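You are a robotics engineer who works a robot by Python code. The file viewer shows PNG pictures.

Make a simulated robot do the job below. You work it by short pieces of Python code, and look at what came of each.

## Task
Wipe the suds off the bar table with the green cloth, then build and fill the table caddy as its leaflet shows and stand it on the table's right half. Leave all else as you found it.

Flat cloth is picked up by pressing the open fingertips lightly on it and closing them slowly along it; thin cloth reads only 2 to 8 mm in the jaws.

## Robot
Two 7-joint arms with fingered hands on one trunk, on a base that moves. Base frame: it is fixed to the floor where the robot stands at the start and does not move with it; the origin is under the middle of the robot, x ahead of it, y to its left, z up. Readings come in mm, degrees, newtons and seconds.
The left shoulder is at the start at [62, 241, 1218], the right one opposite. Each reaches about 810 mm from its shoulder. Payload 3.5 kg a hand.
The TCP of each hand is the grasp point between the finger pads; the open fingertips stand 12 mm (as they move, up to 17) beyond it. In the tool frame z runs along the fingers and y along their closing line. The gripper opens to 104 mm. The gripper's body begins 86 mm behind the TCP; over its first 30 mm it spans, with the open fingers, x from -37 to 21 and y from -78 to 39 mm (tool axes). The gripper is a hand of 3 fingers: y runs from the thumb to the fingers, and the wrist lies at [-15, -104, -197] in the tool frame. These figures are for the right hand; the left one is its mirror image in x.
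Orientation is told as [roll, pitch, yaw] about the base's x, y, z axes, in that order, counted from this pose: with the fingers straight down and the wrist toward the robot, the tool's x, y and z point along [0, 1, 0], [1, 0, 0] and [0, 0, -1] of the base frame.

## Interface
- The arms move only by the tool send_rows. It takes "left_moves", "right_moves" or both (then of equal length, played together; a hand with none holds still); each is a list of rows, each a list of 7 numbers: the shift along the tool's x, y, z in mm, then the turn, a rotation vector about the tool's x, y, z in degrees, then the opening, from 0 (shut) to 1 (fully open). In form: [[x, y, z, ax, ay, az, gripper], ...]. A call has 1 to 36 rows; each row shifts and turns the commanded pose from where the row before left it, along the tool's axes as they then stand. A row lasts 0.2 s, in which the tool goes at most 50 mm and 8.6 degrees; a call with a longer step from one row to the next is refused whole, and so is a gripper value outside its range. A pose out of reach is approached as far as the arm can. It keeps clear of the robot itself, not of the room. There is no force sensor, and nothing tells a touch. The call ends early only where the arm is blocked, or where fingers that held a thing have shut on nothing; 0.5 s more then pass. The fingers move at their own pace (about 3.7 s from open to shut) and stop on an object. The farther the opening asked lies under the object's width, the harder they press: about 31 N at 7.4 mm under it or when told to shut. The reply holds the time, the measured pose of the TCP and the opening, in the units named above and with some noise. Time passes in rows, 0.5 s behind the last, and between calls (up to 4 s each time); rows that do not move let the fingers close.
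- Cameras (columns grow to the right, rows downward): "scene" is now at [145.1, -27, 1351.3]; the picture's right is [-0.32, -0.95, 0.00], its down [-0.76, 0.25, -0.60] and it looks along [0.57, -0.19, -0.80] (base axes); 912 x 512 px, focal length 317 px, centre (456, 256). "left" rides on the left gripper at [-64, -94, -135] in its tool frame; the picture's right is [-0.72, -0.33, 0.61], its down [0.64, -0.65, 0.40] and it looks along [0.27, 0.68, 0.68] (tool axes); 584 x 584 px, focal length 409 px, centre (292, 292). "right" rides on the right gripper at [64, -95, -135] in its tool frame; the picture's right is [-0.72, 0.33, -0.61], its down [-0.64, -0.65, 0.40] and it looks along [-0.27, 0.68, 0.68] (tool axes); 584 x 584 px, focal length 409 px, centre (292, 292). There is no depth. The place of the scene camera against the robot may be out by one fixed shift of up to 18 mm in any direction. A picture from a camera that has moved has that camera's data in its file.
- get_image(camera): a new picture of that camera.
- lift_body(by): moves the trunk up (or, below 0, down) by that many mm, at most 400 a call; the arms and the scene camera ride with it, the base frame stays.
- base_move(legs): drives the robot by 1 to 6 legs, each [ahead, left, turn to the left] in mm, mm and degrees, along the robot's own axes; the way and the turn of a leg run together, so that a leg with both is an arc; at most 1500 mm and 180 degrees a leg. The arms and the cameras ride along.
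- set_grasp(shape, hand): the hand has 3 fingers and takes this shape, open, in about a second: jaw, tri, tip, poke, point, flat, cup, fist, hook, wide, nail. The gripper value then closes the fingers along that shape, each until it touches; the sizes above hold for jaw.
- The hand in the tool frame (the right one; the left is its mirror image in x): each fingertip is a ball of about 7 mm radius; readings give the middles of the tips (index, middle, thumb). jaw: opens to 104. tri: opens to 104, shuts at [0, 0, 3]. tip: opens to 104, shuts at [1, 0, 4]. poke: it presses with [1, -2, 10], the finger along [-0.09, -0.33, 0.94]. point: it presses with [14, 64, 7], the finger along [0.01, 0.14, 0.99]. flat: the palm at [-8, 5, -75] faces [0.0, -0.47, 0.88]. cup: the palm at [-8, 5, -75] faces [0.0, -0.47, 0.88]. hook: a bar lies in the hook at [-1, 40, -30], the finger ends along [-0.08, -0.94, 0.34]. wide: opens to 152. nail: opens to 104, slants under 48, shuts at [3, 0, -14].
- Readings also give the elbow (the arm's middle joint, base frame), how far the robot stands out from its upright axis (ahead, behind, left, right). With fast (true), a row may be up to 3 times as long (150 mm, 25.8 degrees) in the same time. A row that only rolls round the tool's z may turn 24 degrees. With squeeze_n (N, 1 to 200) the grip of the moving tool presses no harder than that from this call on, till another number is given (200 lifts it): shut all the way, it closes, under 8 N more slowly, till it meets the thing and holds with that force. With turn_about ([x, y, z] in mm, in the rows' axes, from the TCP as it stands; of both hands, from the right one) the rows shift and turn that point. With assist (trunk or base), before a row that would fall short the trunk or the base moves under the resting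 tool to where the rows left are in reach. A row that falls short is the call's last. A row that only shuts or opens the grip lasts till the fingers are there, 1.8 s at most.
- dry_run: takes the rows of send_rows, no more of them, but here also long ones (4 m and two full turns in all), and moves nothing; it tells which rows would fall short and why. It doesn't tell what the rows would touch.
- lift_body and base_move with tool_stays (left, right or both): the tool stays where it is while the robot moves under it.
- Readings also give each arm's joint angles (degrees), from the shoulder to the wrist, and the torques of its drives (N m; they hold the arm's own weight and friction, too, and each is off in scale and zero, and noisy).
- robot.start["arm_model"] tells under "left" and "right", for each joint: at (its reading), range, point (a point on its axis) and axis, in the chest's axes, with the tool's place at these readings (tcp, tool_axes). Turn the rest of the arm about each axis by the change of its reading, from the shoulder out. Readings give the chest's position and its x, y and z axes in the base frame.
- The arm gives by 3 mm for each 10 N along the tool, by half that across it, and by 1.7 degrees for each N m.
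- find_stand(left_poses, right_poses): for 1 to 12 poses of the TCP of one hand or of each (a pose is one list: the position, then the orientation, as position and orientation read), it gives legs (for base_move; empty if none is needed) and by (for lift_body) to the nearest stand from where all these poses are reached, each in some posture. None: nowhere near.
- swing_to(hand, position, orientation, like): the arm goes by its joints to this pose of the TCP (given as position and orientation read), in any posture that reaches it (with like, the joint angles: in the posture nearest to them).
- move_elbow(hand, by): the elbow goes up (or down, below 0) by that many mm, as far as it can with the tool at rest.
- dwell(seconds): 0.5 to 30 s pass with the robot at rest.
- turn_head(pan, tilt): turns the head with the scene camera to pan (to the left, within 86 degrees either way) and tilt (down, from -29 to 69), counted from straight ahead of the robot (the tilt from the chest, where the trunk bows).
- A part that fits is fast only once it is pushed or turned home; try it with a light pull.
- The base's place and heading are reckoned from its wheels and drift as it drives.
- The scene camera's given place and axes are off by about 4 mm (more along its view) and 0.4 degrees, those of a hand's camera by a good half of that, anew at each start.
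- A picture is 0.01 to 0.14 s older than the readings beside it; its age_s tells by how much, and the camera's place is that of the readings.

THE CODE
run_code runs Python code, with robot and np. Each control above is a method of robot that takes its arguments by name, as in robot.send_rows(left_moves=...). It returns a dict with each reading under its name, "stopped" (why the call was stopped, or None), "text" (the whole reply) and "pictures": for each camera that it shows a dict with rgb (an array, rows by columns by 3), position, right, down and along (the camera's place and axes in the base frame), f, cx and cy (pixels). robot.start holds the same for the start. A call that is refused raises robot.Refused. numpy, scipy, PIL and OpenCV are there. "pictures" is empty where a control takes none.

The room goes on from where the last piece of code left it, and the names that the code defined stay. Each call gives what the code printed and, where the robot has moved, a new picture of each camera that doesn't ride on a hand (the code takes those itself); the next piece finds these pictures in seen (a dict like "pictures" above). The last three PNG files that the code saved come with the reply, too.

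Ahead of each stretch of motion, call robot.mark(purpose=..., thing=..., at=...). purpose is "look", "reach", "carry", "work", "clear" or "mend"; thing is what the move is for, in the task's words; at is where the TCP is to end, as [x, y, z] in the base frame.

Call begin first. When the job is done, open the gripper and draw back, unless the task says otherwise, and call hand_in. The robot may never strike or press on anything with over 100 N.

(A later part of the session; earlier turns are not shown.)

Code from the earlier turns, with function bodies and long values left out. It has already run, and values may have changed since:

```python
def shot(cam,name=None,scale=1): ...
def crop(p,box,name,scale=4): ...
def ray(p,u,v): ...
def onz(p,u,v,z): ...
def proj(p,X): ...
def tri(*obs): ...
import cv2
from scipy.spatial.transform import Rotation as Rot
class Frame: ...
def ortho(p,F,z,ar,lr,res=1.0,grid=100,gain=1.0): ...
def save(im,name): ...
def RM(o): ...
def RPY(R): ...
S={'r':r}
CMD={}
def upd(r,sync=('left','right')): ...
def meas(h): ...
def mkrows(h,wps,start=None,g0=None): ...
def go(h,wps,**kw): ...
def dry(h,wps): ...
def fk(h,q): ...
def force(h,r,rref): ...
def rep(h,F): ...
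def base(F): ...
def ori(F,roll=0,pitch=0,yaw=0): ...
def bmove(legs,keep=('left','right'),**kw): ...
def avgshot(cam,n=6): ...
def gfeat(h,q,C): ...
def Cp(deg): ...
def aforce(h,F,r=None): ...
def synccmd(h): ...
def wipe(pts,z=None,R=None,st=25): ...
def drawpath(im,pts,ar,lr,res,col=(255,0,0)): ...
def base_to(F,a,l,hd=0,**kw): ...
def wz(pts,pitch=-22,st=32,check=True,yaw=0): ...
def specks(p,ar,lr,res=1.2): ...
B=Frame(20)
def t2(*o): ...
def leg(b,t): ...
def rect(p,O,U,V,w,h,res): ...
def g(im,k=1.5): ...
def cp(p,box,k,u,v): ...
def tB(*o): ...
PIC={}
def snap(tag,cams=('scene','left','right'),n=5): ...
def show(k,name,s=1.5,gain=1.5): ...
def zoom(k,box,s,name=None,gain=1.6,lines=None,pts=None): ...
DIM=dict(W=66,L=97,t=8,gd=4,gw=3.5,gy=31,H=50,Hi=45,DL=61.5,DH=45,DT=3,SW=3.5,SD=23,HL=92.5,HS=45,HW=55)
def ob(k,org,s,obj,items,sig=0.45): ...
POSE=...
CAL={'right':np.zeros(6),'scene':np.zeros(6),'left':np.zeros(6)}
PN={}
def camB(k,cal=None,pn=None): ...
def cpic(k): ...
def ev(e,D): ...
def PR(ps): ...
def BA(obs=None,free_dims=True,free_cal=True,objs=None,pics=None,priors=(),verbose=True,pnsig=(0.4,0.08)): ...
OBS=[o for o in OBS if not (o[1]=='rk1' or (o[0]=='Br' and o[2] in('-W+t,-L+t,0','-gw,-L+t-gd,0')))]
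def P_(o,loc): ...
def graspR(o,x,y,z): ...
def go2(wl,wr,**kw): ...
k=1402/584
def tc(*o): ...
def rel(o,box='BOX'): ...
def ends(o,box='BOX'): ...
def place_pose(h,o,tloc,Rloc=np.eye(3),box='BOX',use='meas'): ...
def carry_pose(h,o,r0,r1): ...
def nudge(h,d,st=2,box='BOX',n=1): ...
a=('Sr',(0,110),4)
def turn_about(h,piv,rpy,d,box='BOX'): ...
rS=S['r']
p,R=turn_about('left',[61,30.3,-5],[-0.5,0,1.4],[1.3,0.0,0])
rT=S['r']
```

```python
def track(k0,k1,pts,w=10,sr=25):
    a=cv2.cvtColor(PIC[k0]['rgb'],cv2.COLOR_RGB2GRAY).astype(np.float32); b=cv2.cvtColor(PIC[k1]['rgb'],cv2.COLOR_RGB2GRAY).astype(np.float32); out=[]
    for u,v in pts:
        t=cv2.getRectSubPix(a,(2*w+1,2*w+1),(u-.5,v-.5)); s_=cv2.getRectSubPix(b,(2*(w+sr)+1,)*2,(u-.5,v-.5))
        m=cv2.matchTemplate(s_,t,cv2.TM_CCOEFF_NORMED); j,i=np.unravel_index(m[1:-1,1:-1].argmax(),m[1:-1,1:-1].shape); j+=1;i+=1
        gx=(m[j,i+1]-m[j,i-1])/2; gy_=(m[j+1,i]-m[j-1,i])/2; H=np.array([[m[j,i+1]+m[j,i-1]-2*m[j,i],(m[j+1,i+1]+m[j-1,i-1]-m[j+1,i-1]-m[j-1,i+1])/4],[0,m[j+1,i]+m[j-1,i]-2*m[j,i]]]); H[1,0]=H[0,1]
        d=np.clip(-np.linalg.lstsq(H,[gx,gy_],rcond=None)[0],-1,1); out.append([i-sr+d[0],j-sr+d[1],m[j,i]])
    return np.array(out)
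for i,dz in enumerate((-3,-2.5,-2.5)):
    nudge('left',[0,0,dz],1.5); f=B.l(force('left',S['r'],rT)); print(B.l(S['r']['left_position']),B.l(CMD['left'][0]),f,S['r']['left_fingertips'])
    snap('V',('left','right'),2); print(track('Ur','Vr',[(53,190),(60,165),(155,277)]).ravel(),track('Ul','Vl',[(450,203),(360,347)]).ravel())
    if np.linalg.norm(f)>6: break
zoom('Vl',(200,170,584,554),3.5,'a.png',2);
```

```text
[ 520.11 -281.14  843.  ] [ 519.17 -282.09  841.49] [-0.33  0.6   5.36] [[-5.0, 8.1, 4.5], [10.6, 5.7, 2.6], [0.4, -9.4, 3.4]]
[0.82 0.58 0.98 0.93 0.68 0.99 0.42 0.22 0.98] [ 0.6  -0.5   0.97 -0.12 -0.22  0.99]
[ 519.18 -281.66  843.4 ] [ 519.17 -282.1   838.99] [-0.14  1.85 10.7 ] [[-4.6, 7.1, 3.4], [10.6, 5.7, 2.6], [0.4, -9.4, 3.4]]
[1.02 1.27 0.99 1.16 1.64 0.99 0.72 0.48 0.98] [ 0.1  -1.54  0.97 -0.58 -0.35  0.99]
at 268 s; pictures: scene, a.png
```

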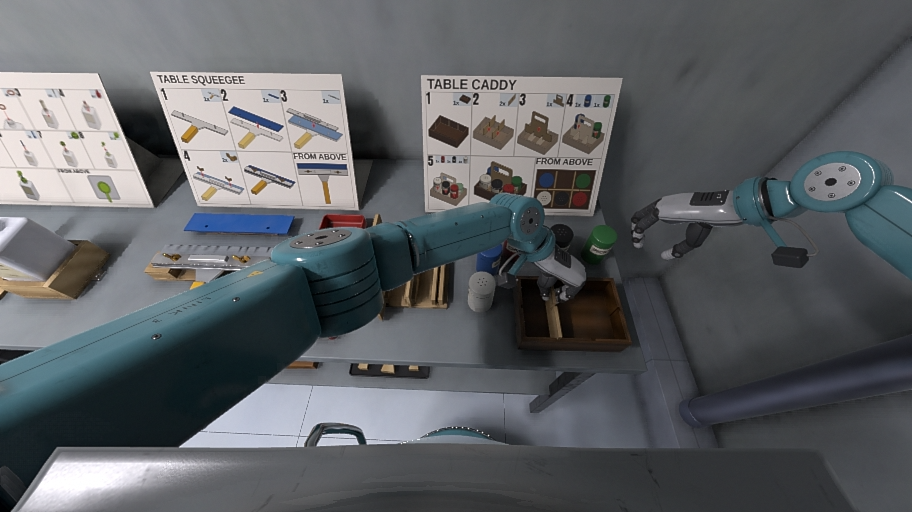

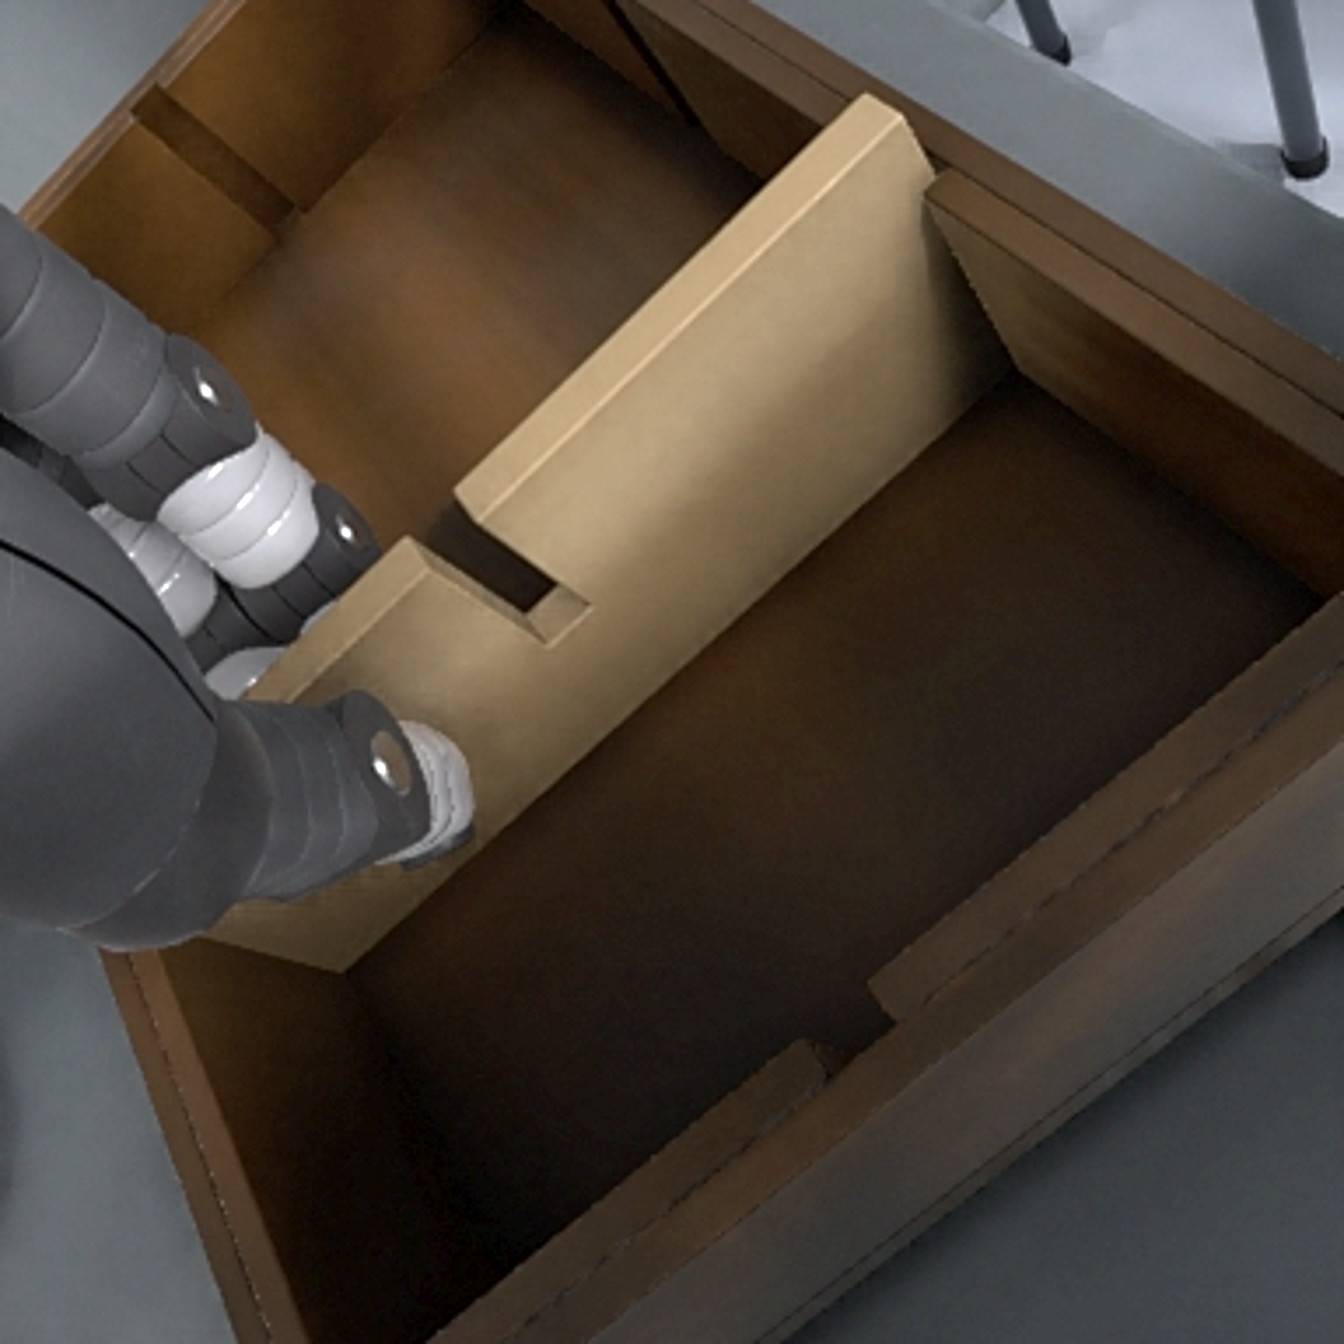

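```python
nudge('left',[0,0,8.5],2.2); f=B.l(force('left',S['r'],rT)); print(B.l(S['r']['left_position']),B.l(CMD['left'][0]),f,S['r']['left_fingertips'])
snap('W',('left','right'),2); print(track('Vr','Wr',[(53,190),(60,165),(155,277),(50,362),(163,371)]),track('Vl','Wl',[(450,203),(360,347),(243,200),(470,225),(433,470)]))
zoom('Wl',(200,170,584,554),3.5,'a.png',2);
```

```text
[ 520.18 -280.96  848.3 ] [ 519.16 -282.07  847.49] [ 0.4  -0.54 -0.55] [[-4.6, 7.1, 3.4], [11.1, 5.6, 4.4], [0.4, -9.4, 3.4]]
[[ 0.45 -4.31  0.97]
 [ 0.79 -4.84  0.99]
 [-0.87 -0.73  0.98]
 [-1.   -0.54  0.92]
 [-0.99 -0.56  0.95]] [[0.3  1.4  0.95]
 [0.46 0.63 0.98]
 [4.15 3.84 0.99]
 [3.05 6.51 0.98]
 [3.53 1.77 0.93]]
at 269 s; pictures: scene, a.png
```

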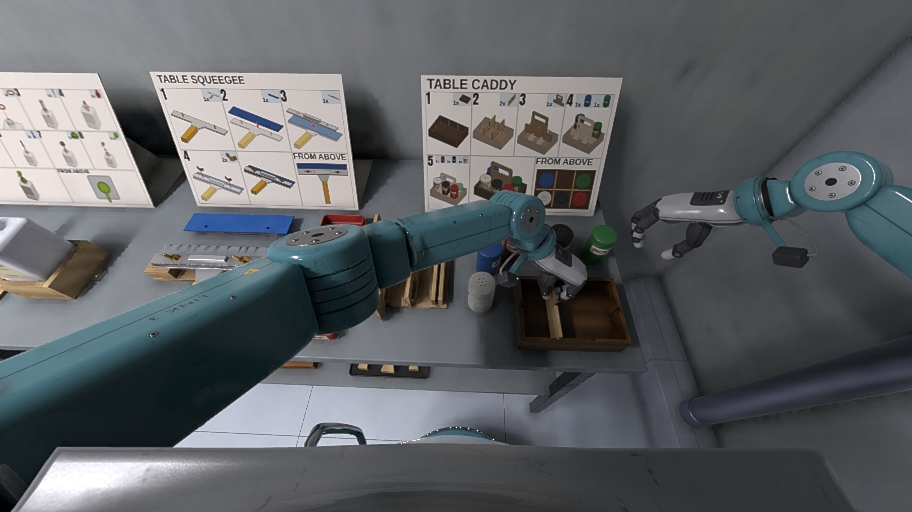

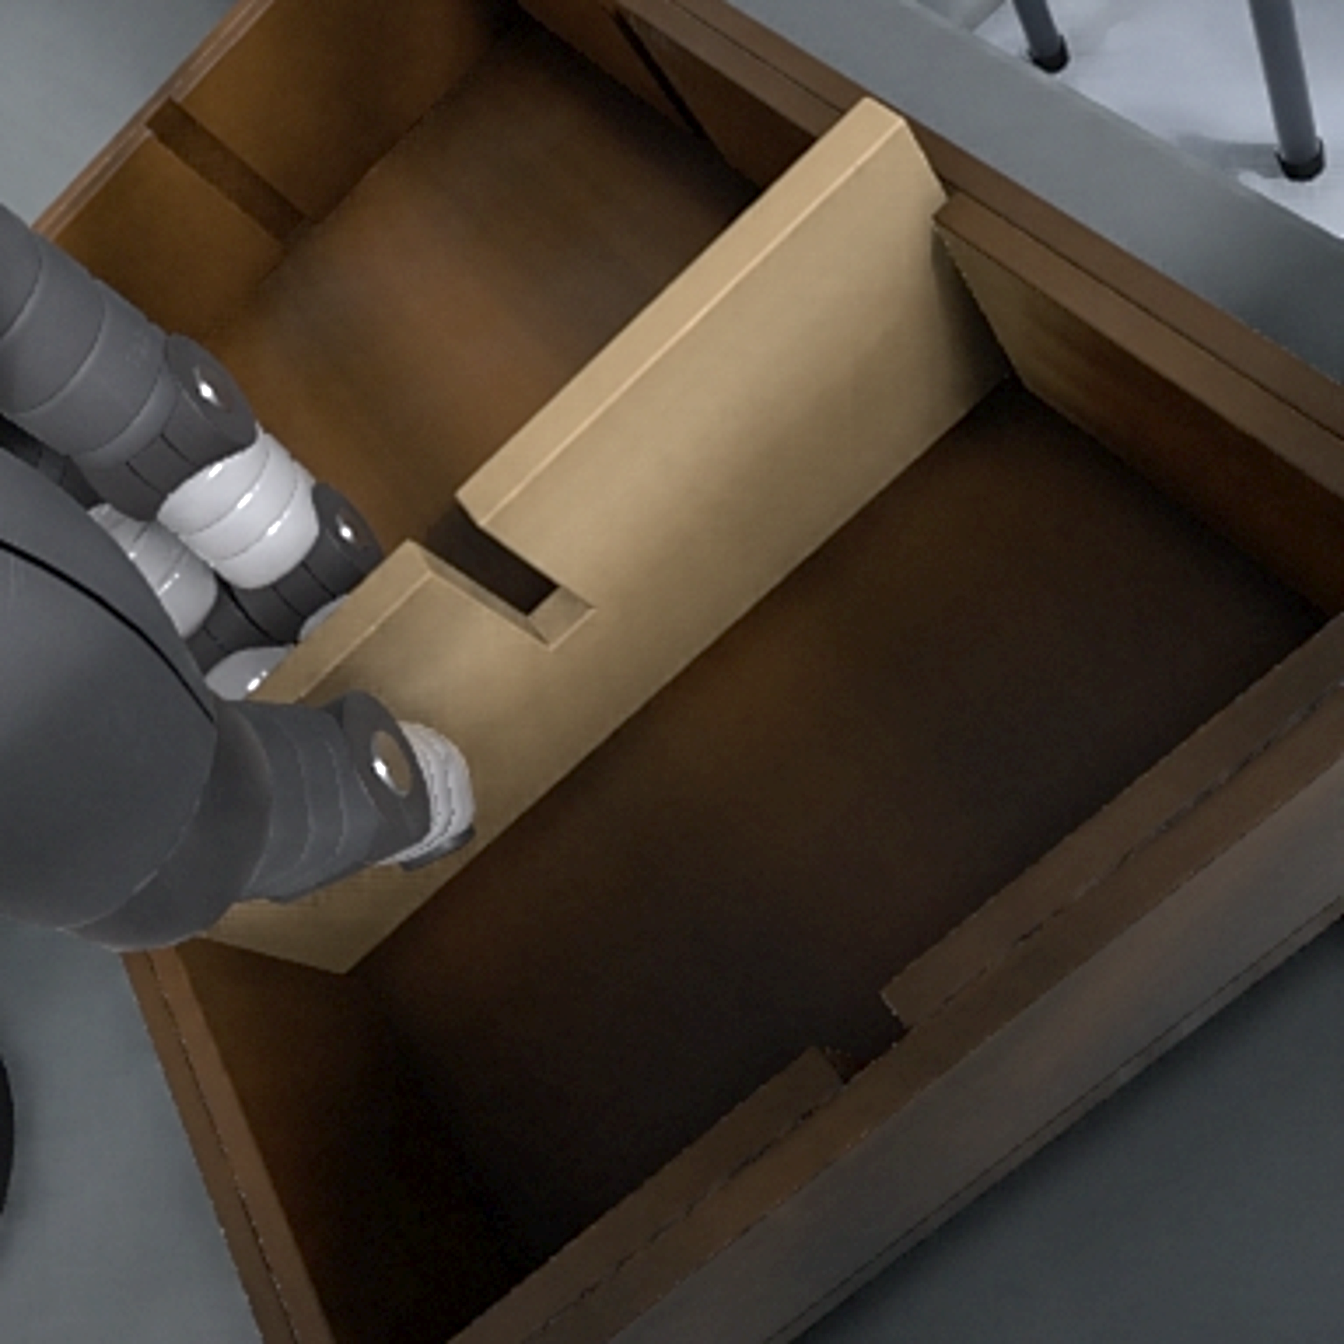

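```python
a=('Vl',(200,170),3.5)
ob(*a,'D1V',[('-DL,-DT,0',866,92),('-DL,DT,0',902,115),('SW,-DT,0',407,535),('SW,DT,0',431,566),('-SW,-DT,0',454,490),('-SW,DT,0',478,522),('SW,DT,-SD',551,646),('-SW,DT,-SD',593,606),('W-t,DT,-DH',343,971),('-W+t,DT,-DH',1013,368)])
ob(*a,'BOXV',[('gw,-L+t,0',129,112),('-gw,-L+t,0',158,84),('-W+t,gy+gw,0',922,195),('-W+t-gd,gy+gw,0',949,168),('gw,L-t,0',805,1037),('gw,L-t+gd,0',833,1074),('-gw,L-t,0',866,984),('-gw,L-t+gd,0',895,1022),('-gw,-L+t,-Hi',305,213),('gw,-L+t,-Hi',277,238),('-W+t,gy+gw,-Hi',1017,369)])
POSE['BOXV']=POSE['BOX'].copy(); POSE['D1V']=[492,-281,860,0,0,-2]
BA(obs=[o for o in OBS if o[0]=='Vl'],pics=['Vl'],free_dims=False,free_cal=False); ends('D1V','BOXV'); print(DIM['Hi'],DIM['H'])
print(PIC['Ul']['r']['left_position'],PIC['Vl']['r']['left_position'])
save(np.hstack([zoom(kk,(440,190,530,300),7,gain=3) for kk in ('Vl','Wl')]),'a.png')
```

```text
rms px 0.6004340850037401
P BOXV [ 494.26 -311.85  848.19   -0.03   -0.07   -1.68] +- [0.49 0.44 0.5  0.09 0.1  0.11]
P D1V [ 495.71 -281.09  858.29    0.56    0.25   -1.53] +- [0.46 0.47 0.48 0.23 0.16 0.16]
N Vl [ 0.    0.    0.    0.01  0.04 -0.03] +- [0.4  0.4  0.4  0.08 0.08 0.08]
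  out ('Vl', 'BOXV', 'gw,-L+t,0') [1.68 1.67]
  out ('Vl', 'BOXV', '-gw,-L+t,0') [1.37 1.11]
  out ('Vl', 'BOXV', '-gw,-L+t,-Hi') [-1.27 -1.01]
D1V rpy [0.59 0.32 0.15] near [-62.61  31.14 -40.88] far [ 63.15  31.47 -41.59]
39.88885298112406 47.854033108783675
[585.0, -86.4, 843.9] [584.2, -87.1, 843.4]
at 269 s; pictures: a.png
```

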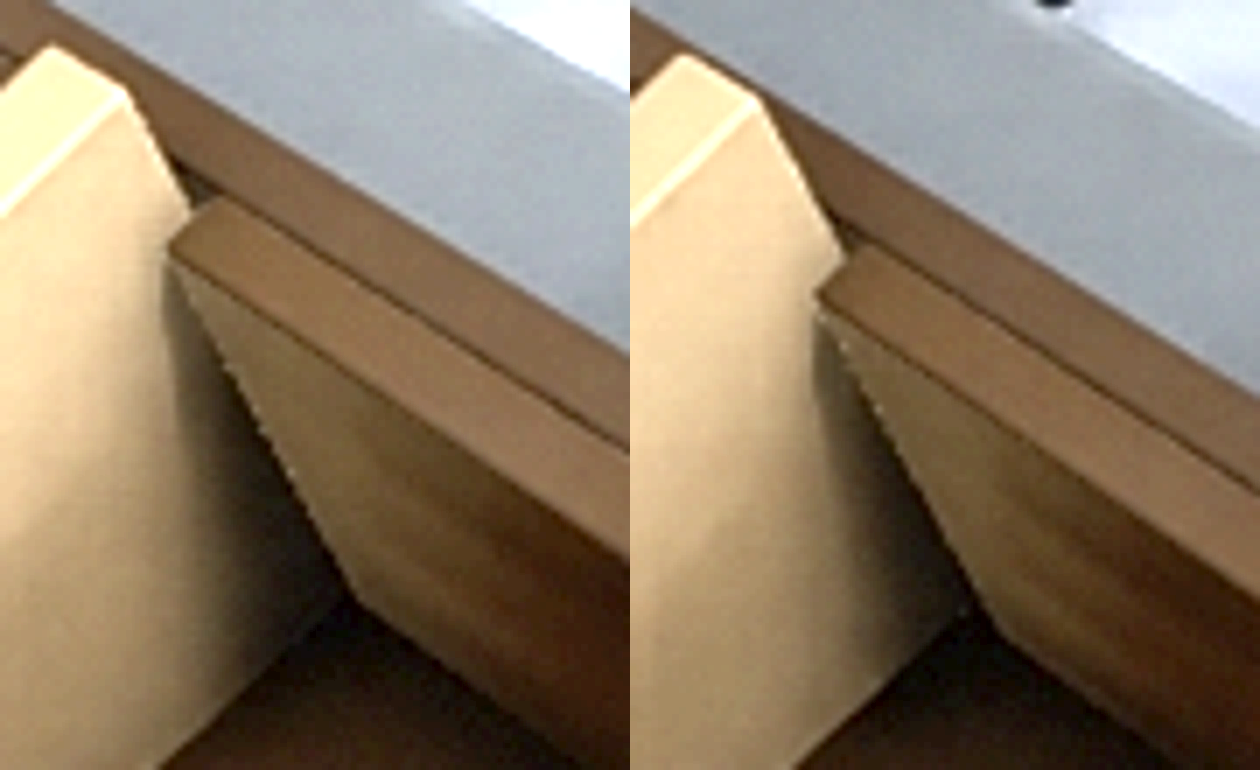

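```python
p,R=CMD['left']
go('left',[(p+[0,0,-5],None,0,2),(p+[0,0,-10],None,0,1.5)],squeeze_n=25)
for i in range(4):
    f=B.l(force('left',S['r'],rT)); print(B.l(S['r']['left_position']),B.l(CMD['left'][0]),f,S['r']['left_fingertips'])
    if f[2]>22 or i==3: break
    nudge('left',[0,0,-2.5],1.5)
snap('X',('left','right'),2); print(track('Vr','Xr',[(53,190),(60,165),(155,277),(50,362)]),track('Vl','Xl',[(450,203),(360,347),(470,225)]))
dz=S['r']['left_position'][2]+3-CMD['left'][0][2]
nudge('left',[0,0,dz],2.5); print(B.l(S['r']['left_position']),B.l(force('left',S['r'],rT)))
snap('Y',('left','right'),2); print(track('Xr','Yr',[(53,190),(60,165),(155,277),(50,362),(68,115)]),track('Xl','Yl',[(450,203),(360,347),(243,200),(470,225),(433,470)]))
save(np.hstack([zoom(kk,(440,190,530,300),7,gain=3) for kk in ('Xl','Yl')]),'a.png')
```

```text
[ 520.16 -282.76  842.5 ] [ 519.16 -282.07  837.49] [ 1.14  2.6  13.62] [[-6.0, 6.6, 2.7], [8.7, 5.3, 3.1], [0.4, -9.4, 3.4]]
[ 520.03 -282.82  842.1 ] [ 519.16 -282.08  834.99] [ 0.19  4.27 17.72] [[-6.2, 5.7, 3.4], [8.7, 5.3, 3.1], [0.4, -9.4, 3.4]]
[ 519.65 -283.    842.2 ] [ 519.16 -282.08  832.49] [ 0.61  5.2  22.35] [[-6.2, 5.7, 3.4], [8.4, 5.4, 3.1], [0.4, -9.4, 3.4]]
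[[-0.12  0.77  0.99]
 [-0.19  1.15  1.  ]
 [ 0.13  0.91  0.98]
 [ 0.2   0.89  0.96]] [[ 1.19 -2.13  0.99]
 [-0.16 -0.78  0.99]
 [ 1.16 -1.67  0.98]]
[ 520.71 -281.25  847.5 ] [ 0.49 -0.65 -0.7 ]
[[-0.97 -4.74  0.99]
 [-1.54 -5.69  0.98]
 [-1.04 -1.56  0.98]
 [-1.21 -1.9   0.95]
 [-0.95 -1.3   0.99]] [[ 1.17  2.24  0.96]
 [-0.05 -0.21  0.99]
 [ 2.1   2.77  0.99]
 [ 0.59  4.8   0.96]
 [ 0.99 -0.88  0.94]]
at 274 s; pictures: scene, a.png
```

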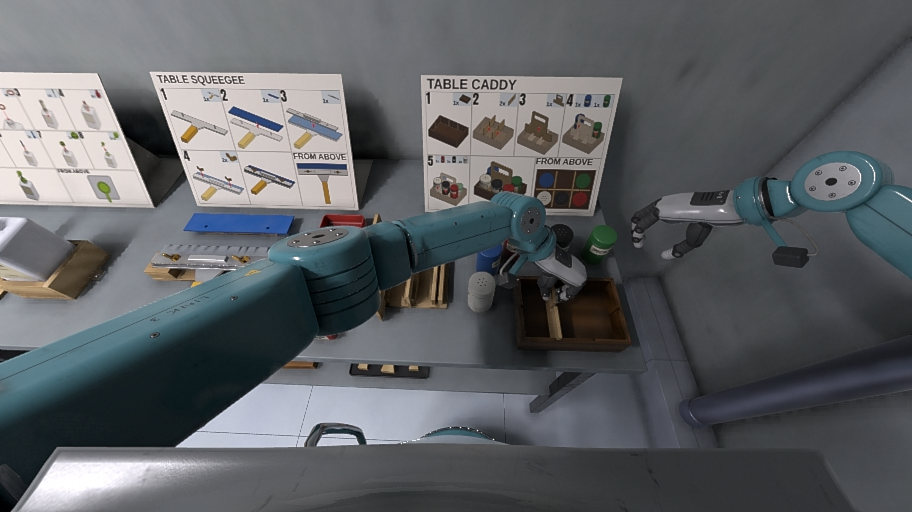

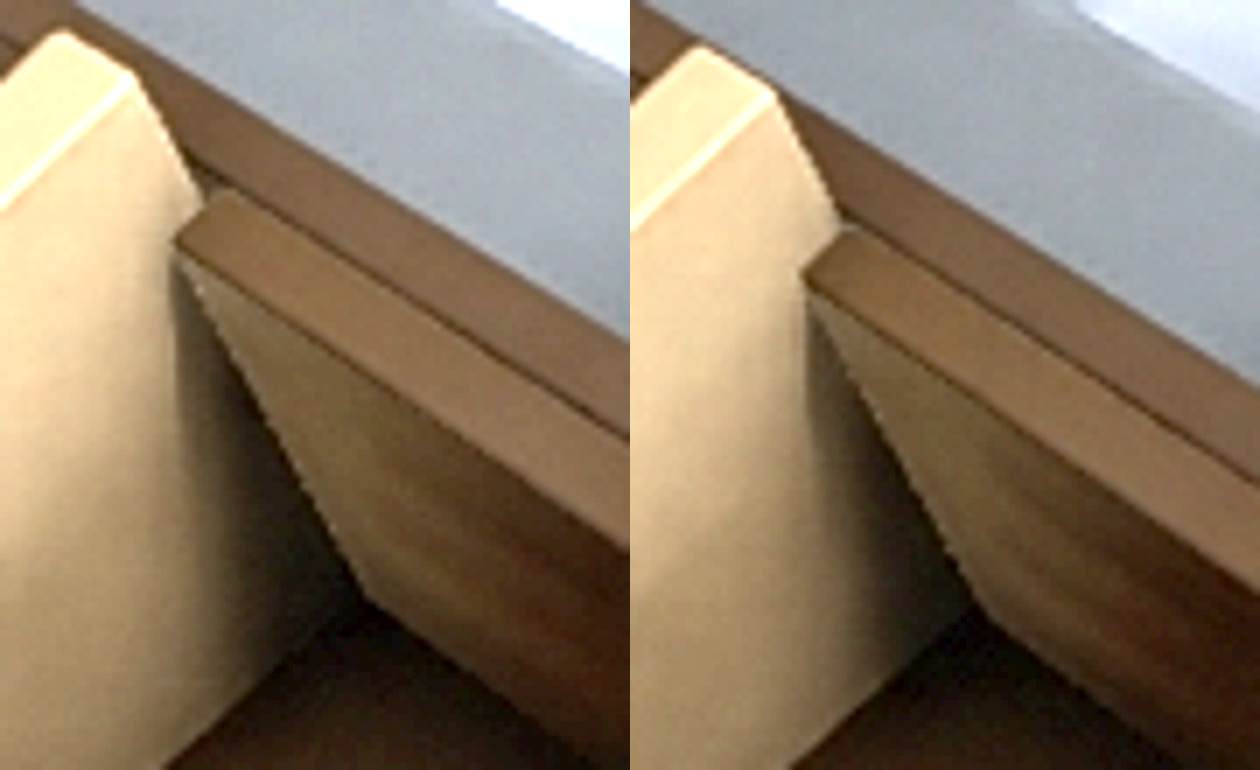

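```python
print('rail',tri((cpic('Er'),120+207/3.5,110+868/3.5),(cpic('Dr'),80+238/3.5,180+708/3.5),(cpic('Br'),452/6,577/6),(cpic('Gr'),235/2,797/2)))
nudge('left',[0,0,-4.5],2)
robot.mark(purpose="clear",thing="first divider",at=B.w([520,230,1060]).tolist())
go('left',[(None,None,0.17,10,1),(None,None,0.17,10,1)],squeeze_n=10)
p,R=CMD['left']
go('left',[(p+[0,0,30],None,0.18,12),(B.w([505,-255,945]),ori(B,yaw=-92),0.22,22)])
snap('a',('left','right'),4)
go('left',[(B.w([510,-60,1050]),ori(B,yaw=-80),0.25,38),(B.w([520,215,1060]),ori(B,yaw=-55),0.25,40)]); rep('left',B)
snap('b')
gp=P_('D2',[-22,0,-13]); Rg=ori(B,yaw=90+POSE['D2'][5])
robot.mark(purpose="reach",thing="second divider",at=B.w(gp).tolist())
w=[(B.w([550,-60,935]),Rg,0.22,38),(B.w(gp+[0,0,35]),Rg,0.2,18)]
print(dry('right',w+[(B.w(gp),Rg,0.2,40)]))
go('right',w); rep('right',B); snap('c')
show('al','a.png',2.4,1.9); show('cl','b.png',2.4); show('cr','c.png',2.4)
```

```text
rail (array([517.73, -64.48, 830.26]), [0.6, 0.7, 0.7, 0.3])
left pos [ 517.16  218.61 1061.9 ] cmd [ 520.  215. 1060.] rpy [  0.   -0.2 -54.8] gap 25.2 q [72.0, 83.6, -70.3, 118.8, 101.5, -54.3, -25.2] tq [7.44, 3.44, 8.38, 0.16, 0.16, 0.25, 0.01] tips [[-5.6, 20.3, 3.9], [11.5, 20.1, 4.2], [-0.4, -21.4, 3.2]]
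every row is in reach
right fingertips at the last pose, as now bent (base frame): [[507.0, 210.0, 841.0], [523.0, 215.0, 841.0], [526.0, 167.0, 842.0]]
right pos [553.75  -0.42 880.  ] cmd [553.17   0.28 880.48] rpy [-0.2  0.3 86.8] gap 20.0 q [48.6, 3.2, -60.2, 73.5, 59.3, -64.5, -35.6] tq [10.86, -2.77, 4.1, 3.44, 0.33, 0.56, -0.03] tips [[6.9, 17.1, 3.4], [-11.0, 18.3, 3.6], [0.1, -18.6, 3.2]]
at 284 s; pictures: scene, a.png, b.png, c.png
```

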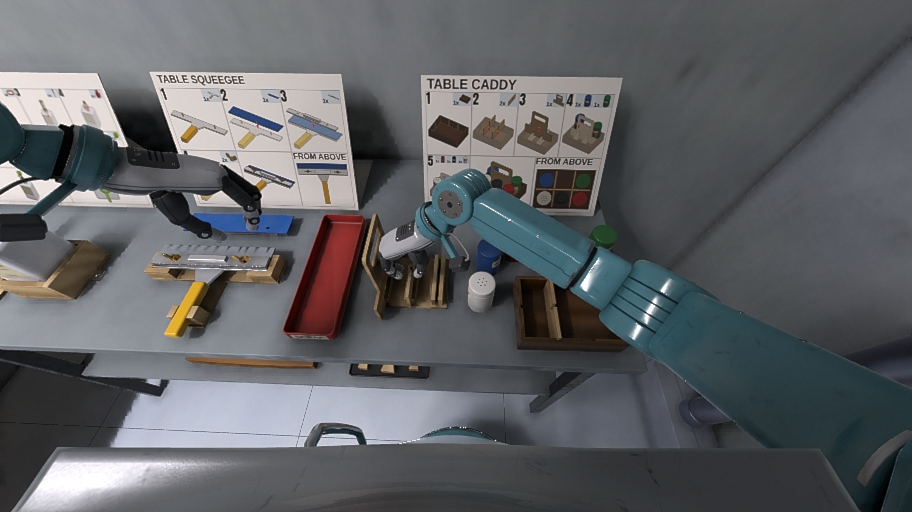

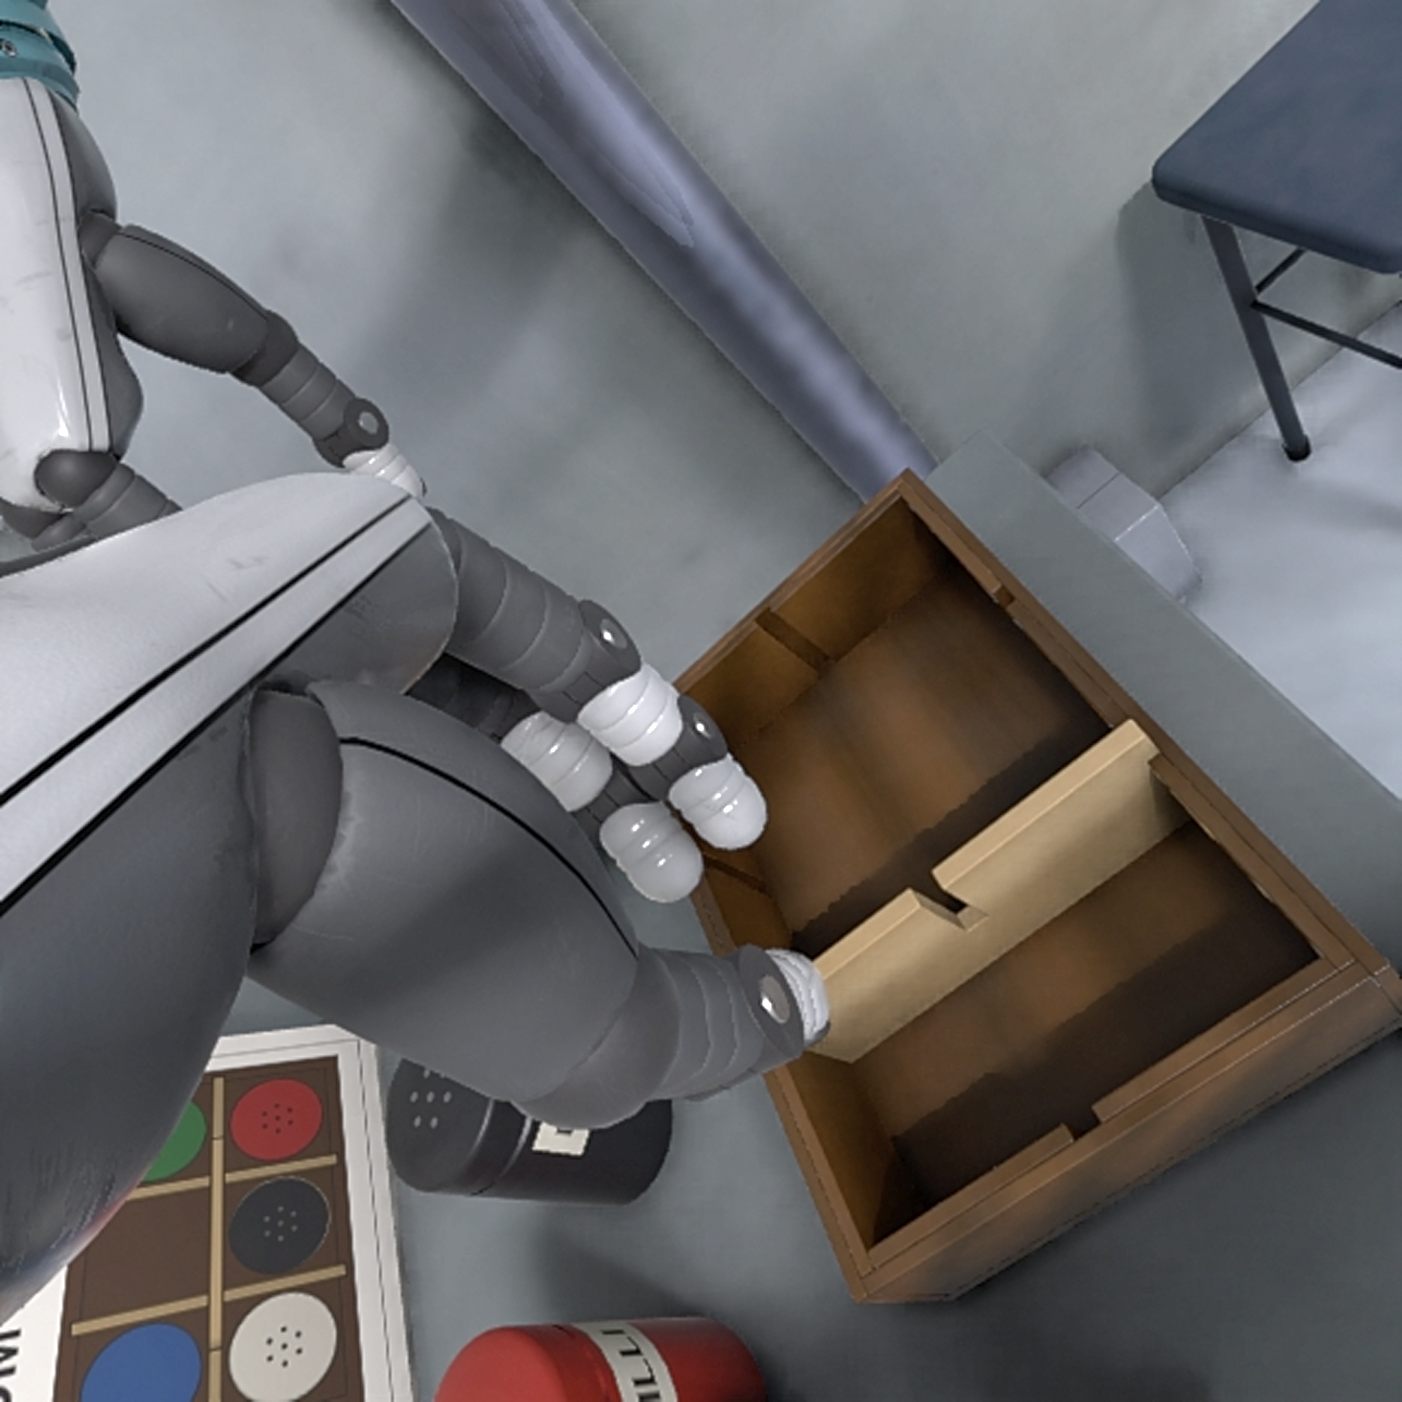

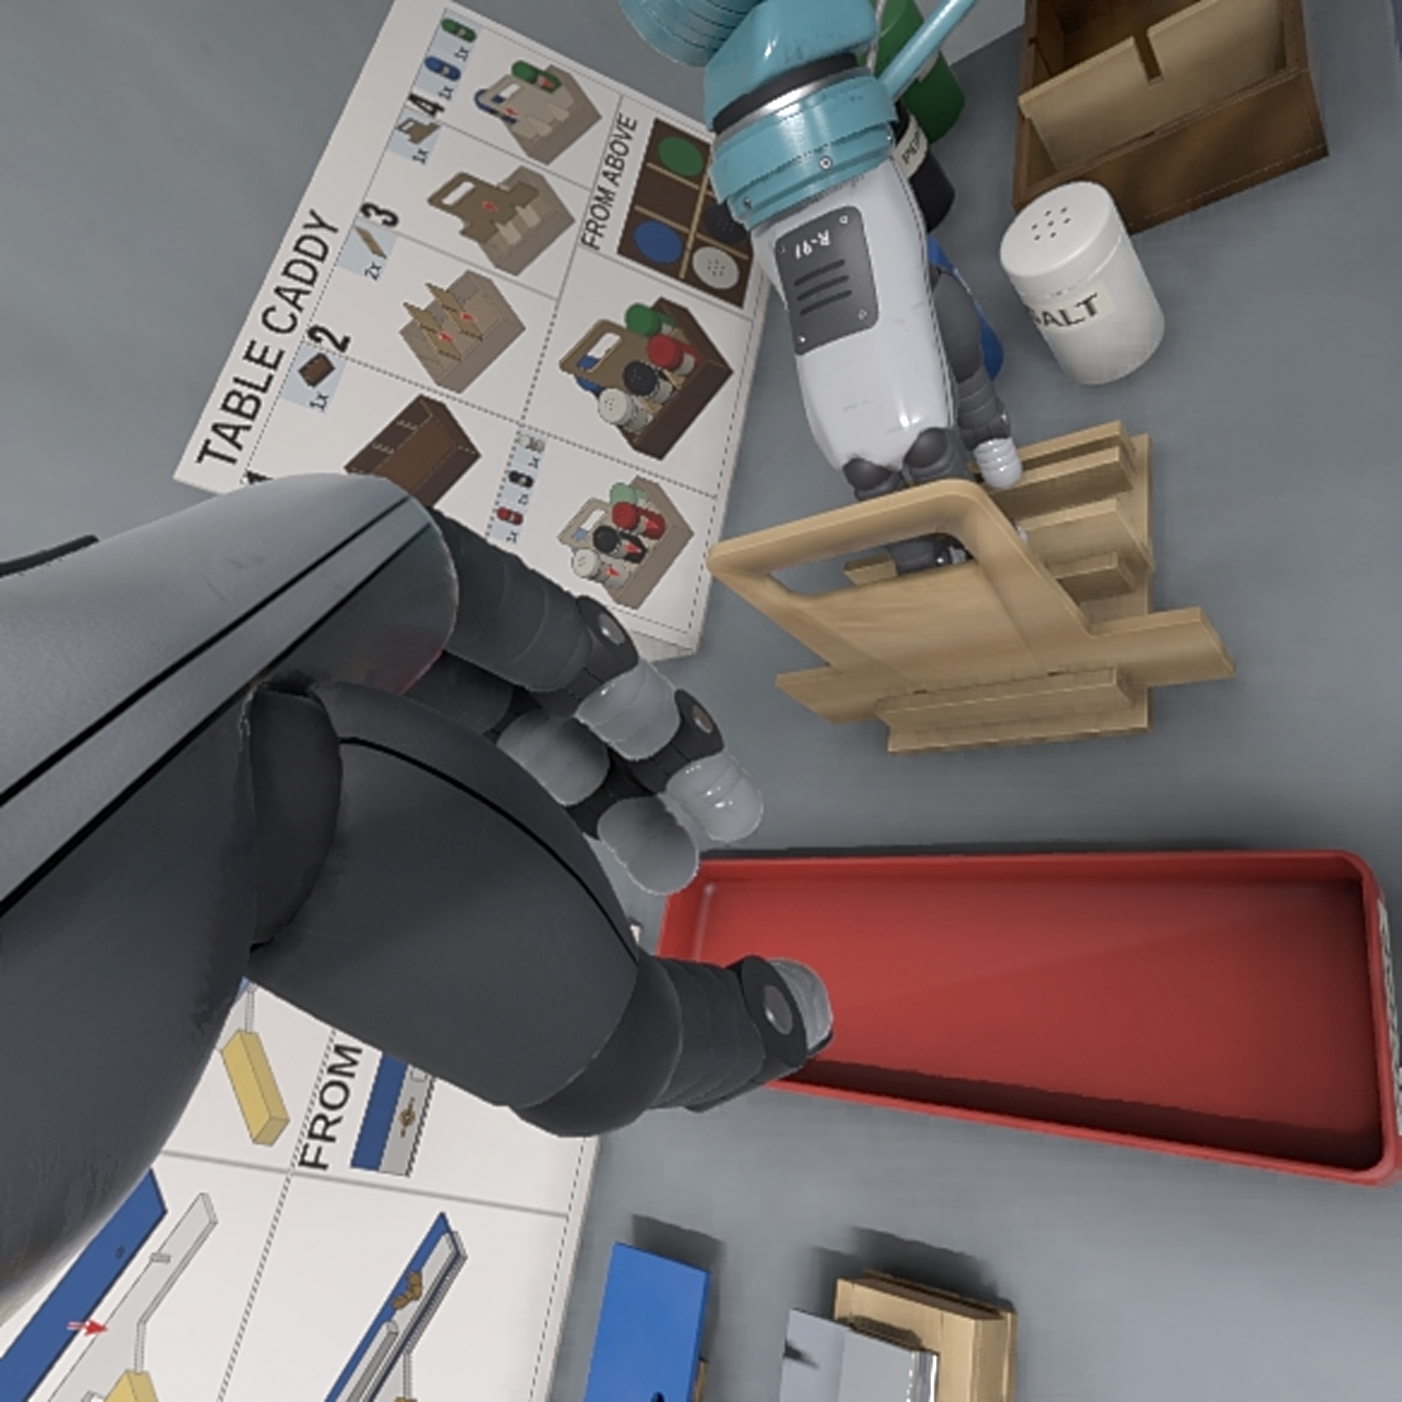

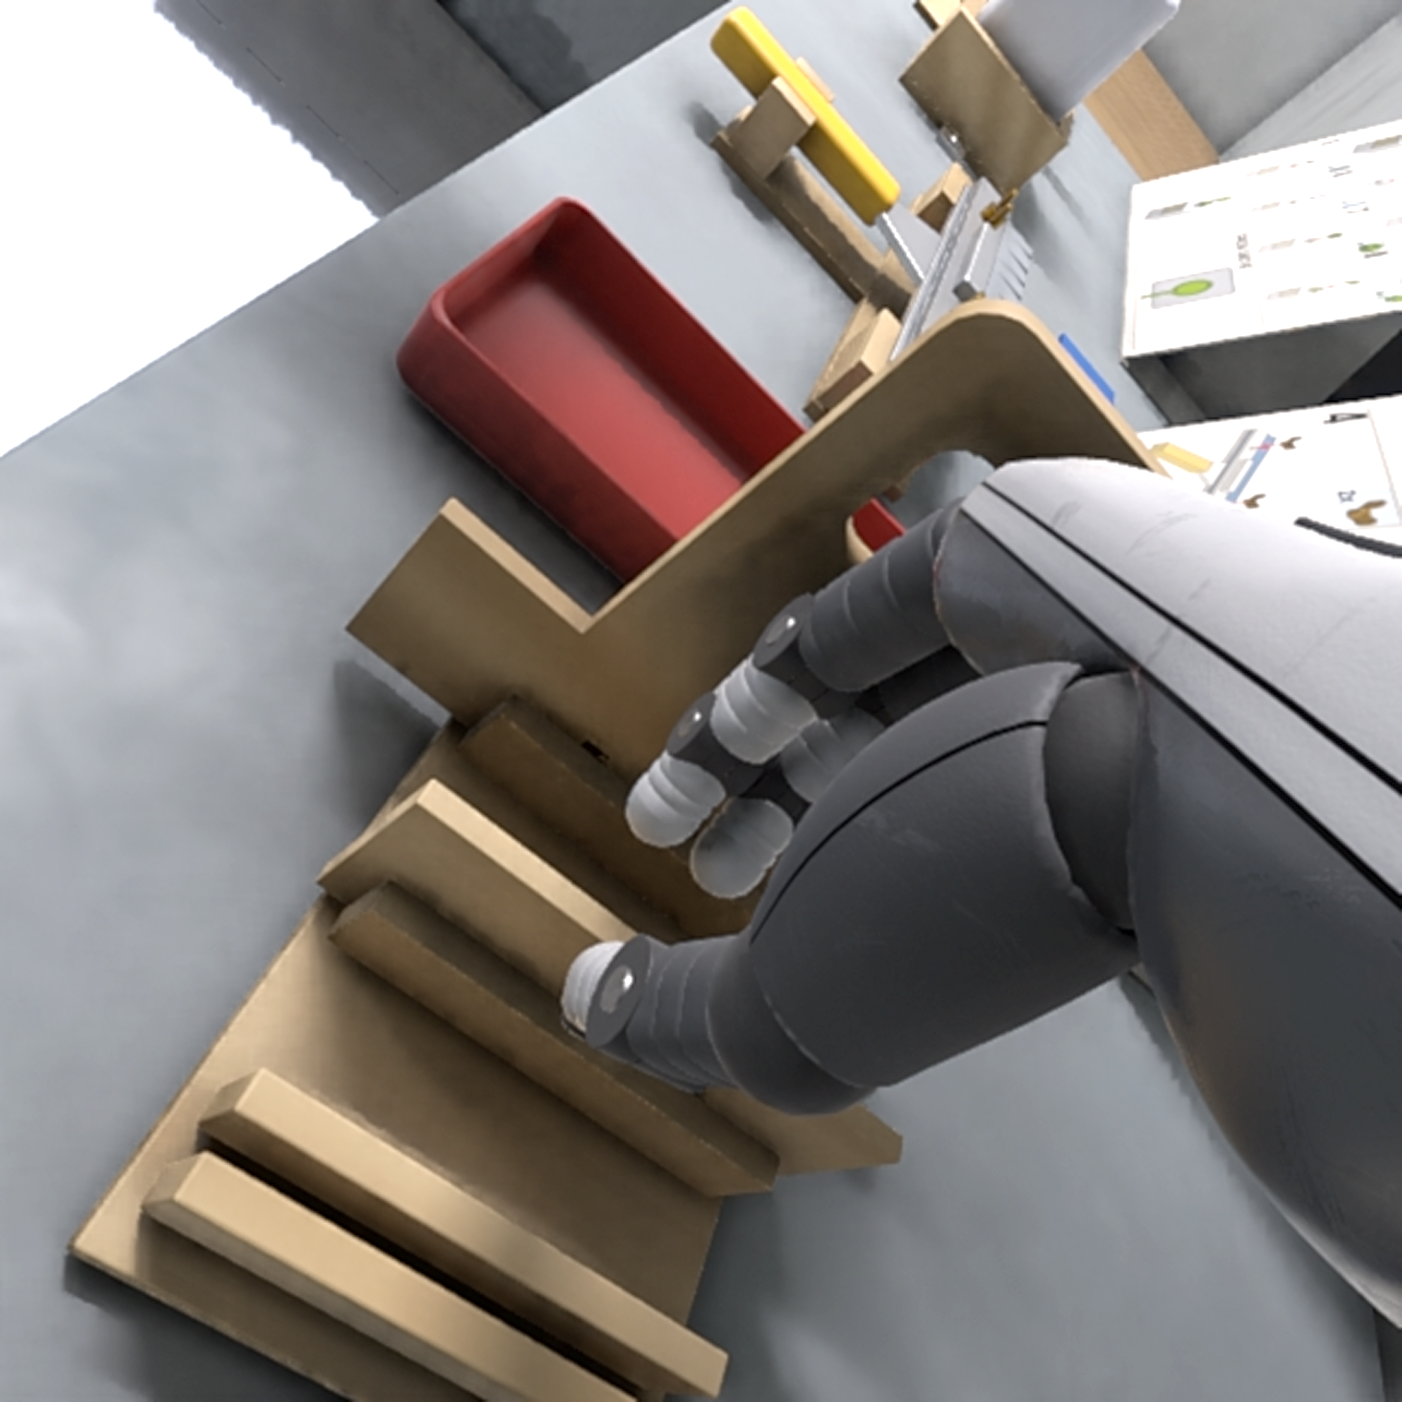

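```python
a=('cr',(0,0),k)
ob(*a,'D2',[('-DL,-DT,0',418,802),('-DL,DT,0',434,778),('-DL,-DT,-DH',316,882),('DL,-DT,0',900,1163),('DL,DT,0',903,1137)])
ob(*a,'HP',[('-HL,-DT,0',346,629),('-HL,-DT,HS',439,513),('-HL,DT,HS',452,497),('-HW,-DT,HS',583,632)])
a=('cl',(0,0),k)
ob(*a,'HP',[('-HL,DT,0',1232,677),('-HL,DT,HS',1201,617),('-HL,-DT,HS',1200,606),('HL,DT,HS',777,685),('HL,-DT,HS',778,675),('-HW,DT,HS',1091,638)],0.6)
ob(*a,'white',[('',1050,224)],0.3); ob(*a,'lf1',[('',695,650)],0.7)
ob(*a,'D2',[('-DL,-DT,0',1115,498),('DL,-DT,0',845,563)],0.6)
a=('al',(0,0),k)
ob(*a,'black',[('',431,1097)],0.3)
ob(*a,'BOX2',[('-W,-L,0',908,467),('-W+t,-L+t,0',901,493),('W-t,L-t,0',871,1248),('W,L,0',858,1303),('-W+t,L-t,0',1320,957),('-W,L,0',1390,967),('gw,L-t,0',1064,1123),('gw,L-t+gd,0',1076,1140),('-gw,L-t,0',1091,1106),('-gw,L-t+gd,0',1103,1123),('gw,-L+t,0',756,621),('-gw,-L+t,0',771,607),('-W+t,gy+gw,0',1149,764),('-W+t-gd,gy+gw,0',1163,754)],0.6)
POSE['BOX2']=POSE['BOX'].copy()
OBS=[o for o in OBS if o[0] not in('Vl','Sl','Sr')]
BA(verbose=False)
for o in ('BOX','BOX2','D2','HP'): print(o,POSE[o])
print(CAL,{kk:round(float(v),2) for kk,v in DIM.items()})
gp=P_('D2',[-23,0,-14.5]); Rg=ori(B,yaw=90+POSE['D2'][5]+1.5)
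go('right',[(B.w(gp),Rg,0.2,10)]); rep('right',B)
go('right',[(None,None,0.0,10,1),(None,None,0,10,3)],squeeze_n=9); rep('right',B)
snap('d',('right','left'),2)
robot.mark(purpose="carry",thing="second divider",at=B.w(P_('BOX2',[-23,-DIM['gy'],-5])).tolist())
go('right',[(B.w(gp+[0,0,14]),None,0,5)]); rep('right',B)
snap('e',('right',),2)
save(g(np.hstack([cv2.resize(PIC[kk]['rgb'],None,fx=1.4,fy=1.4) for kk in ('dr','er')])),'a.png')
```

```text
BOX [ 492.   -311.75  850.2    -0.14   -0.1    -1.6 ]
BOX2 [ 493.28 -312.78  849.67   -0.23    0.     -1.83]
D2 [574.48  -1.27 859.73   0.04  -0.2   -2.46]
HP [577.07  52.98 809.37  -1.31  -0.24  -2.42]
{'right': array([-0.13,  0.46,  1.98,  0.01, -0.02, -0.06]), 'scene': array([ 5.92,  9.89, -4.44,  0.06, -0.14,  0.19]), 'left': array([ 1.04, -1.63,  2.29, -0.16, -0.  ,  0.09])} {'W': 67.52, 'L': 97.49, 't': 7.7, 'gd': 3.74, 'gw': 3.55, 'gy': 30.91, 'H': 47.85, 'Hi': 39.9, 'DL': 62.85, 'DH': 51.3, 'DT': 2.8, 'SW': 3.54, 'SD': 26.62, 'HL': 93.08, 'HS': 50.42, 'HW': 54.72}
right pos [551.43   0.21 844.4 ] cmd [551.55  -0.27 845.15] rpy [-0.2 -0.1 88.9] gap 19.9 q [46.9, 1.7, -60.7, 66.8, 61.1, -60.8, -43.2] tq [10.34, -4.12, 3.4, 3.66, 0.66, 0.55, -0.06] tips [[6.9, 17.1, 3.4], [-10.7, 16.9, 4.4], [0.1, -18.6, 3.2]]
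right pos [551.53  -0.68 843.5 ] cmd [551.55  -0.27 845.15] rpy [-0.2  0.1 88.9] gap 0.1 q [46.9, 1.7, -60.8, 66.8, 61.0, -60.9, -43.1] tq [11.47, -3.87, 3.82, 3.1, 0.5, 0.57, -0.05] tips [[6.0, 8.3, 4.2], [-11.5, 7.5, 4.6], [-0.5, -8.1, 3.1]]
right pos [551.32  -0.38 859.1 ] cmd [551.55  -0.27 859.15] rpy [-0.3  0.  88.9] gap 0.1 q [47.5, 2.4, -60.5, 69.6, 60.8, -62.6, -40.9] tq [11.29, -3.06, 4.26, 3.45, 0.49, 0.39, 0.02] tips [[6.0, 8.3, 4.2], [-11.5, 7.5, 4.6], [-0.5, -8.1, 3.1]]
at 288 s; pictures: scene, a.png
```

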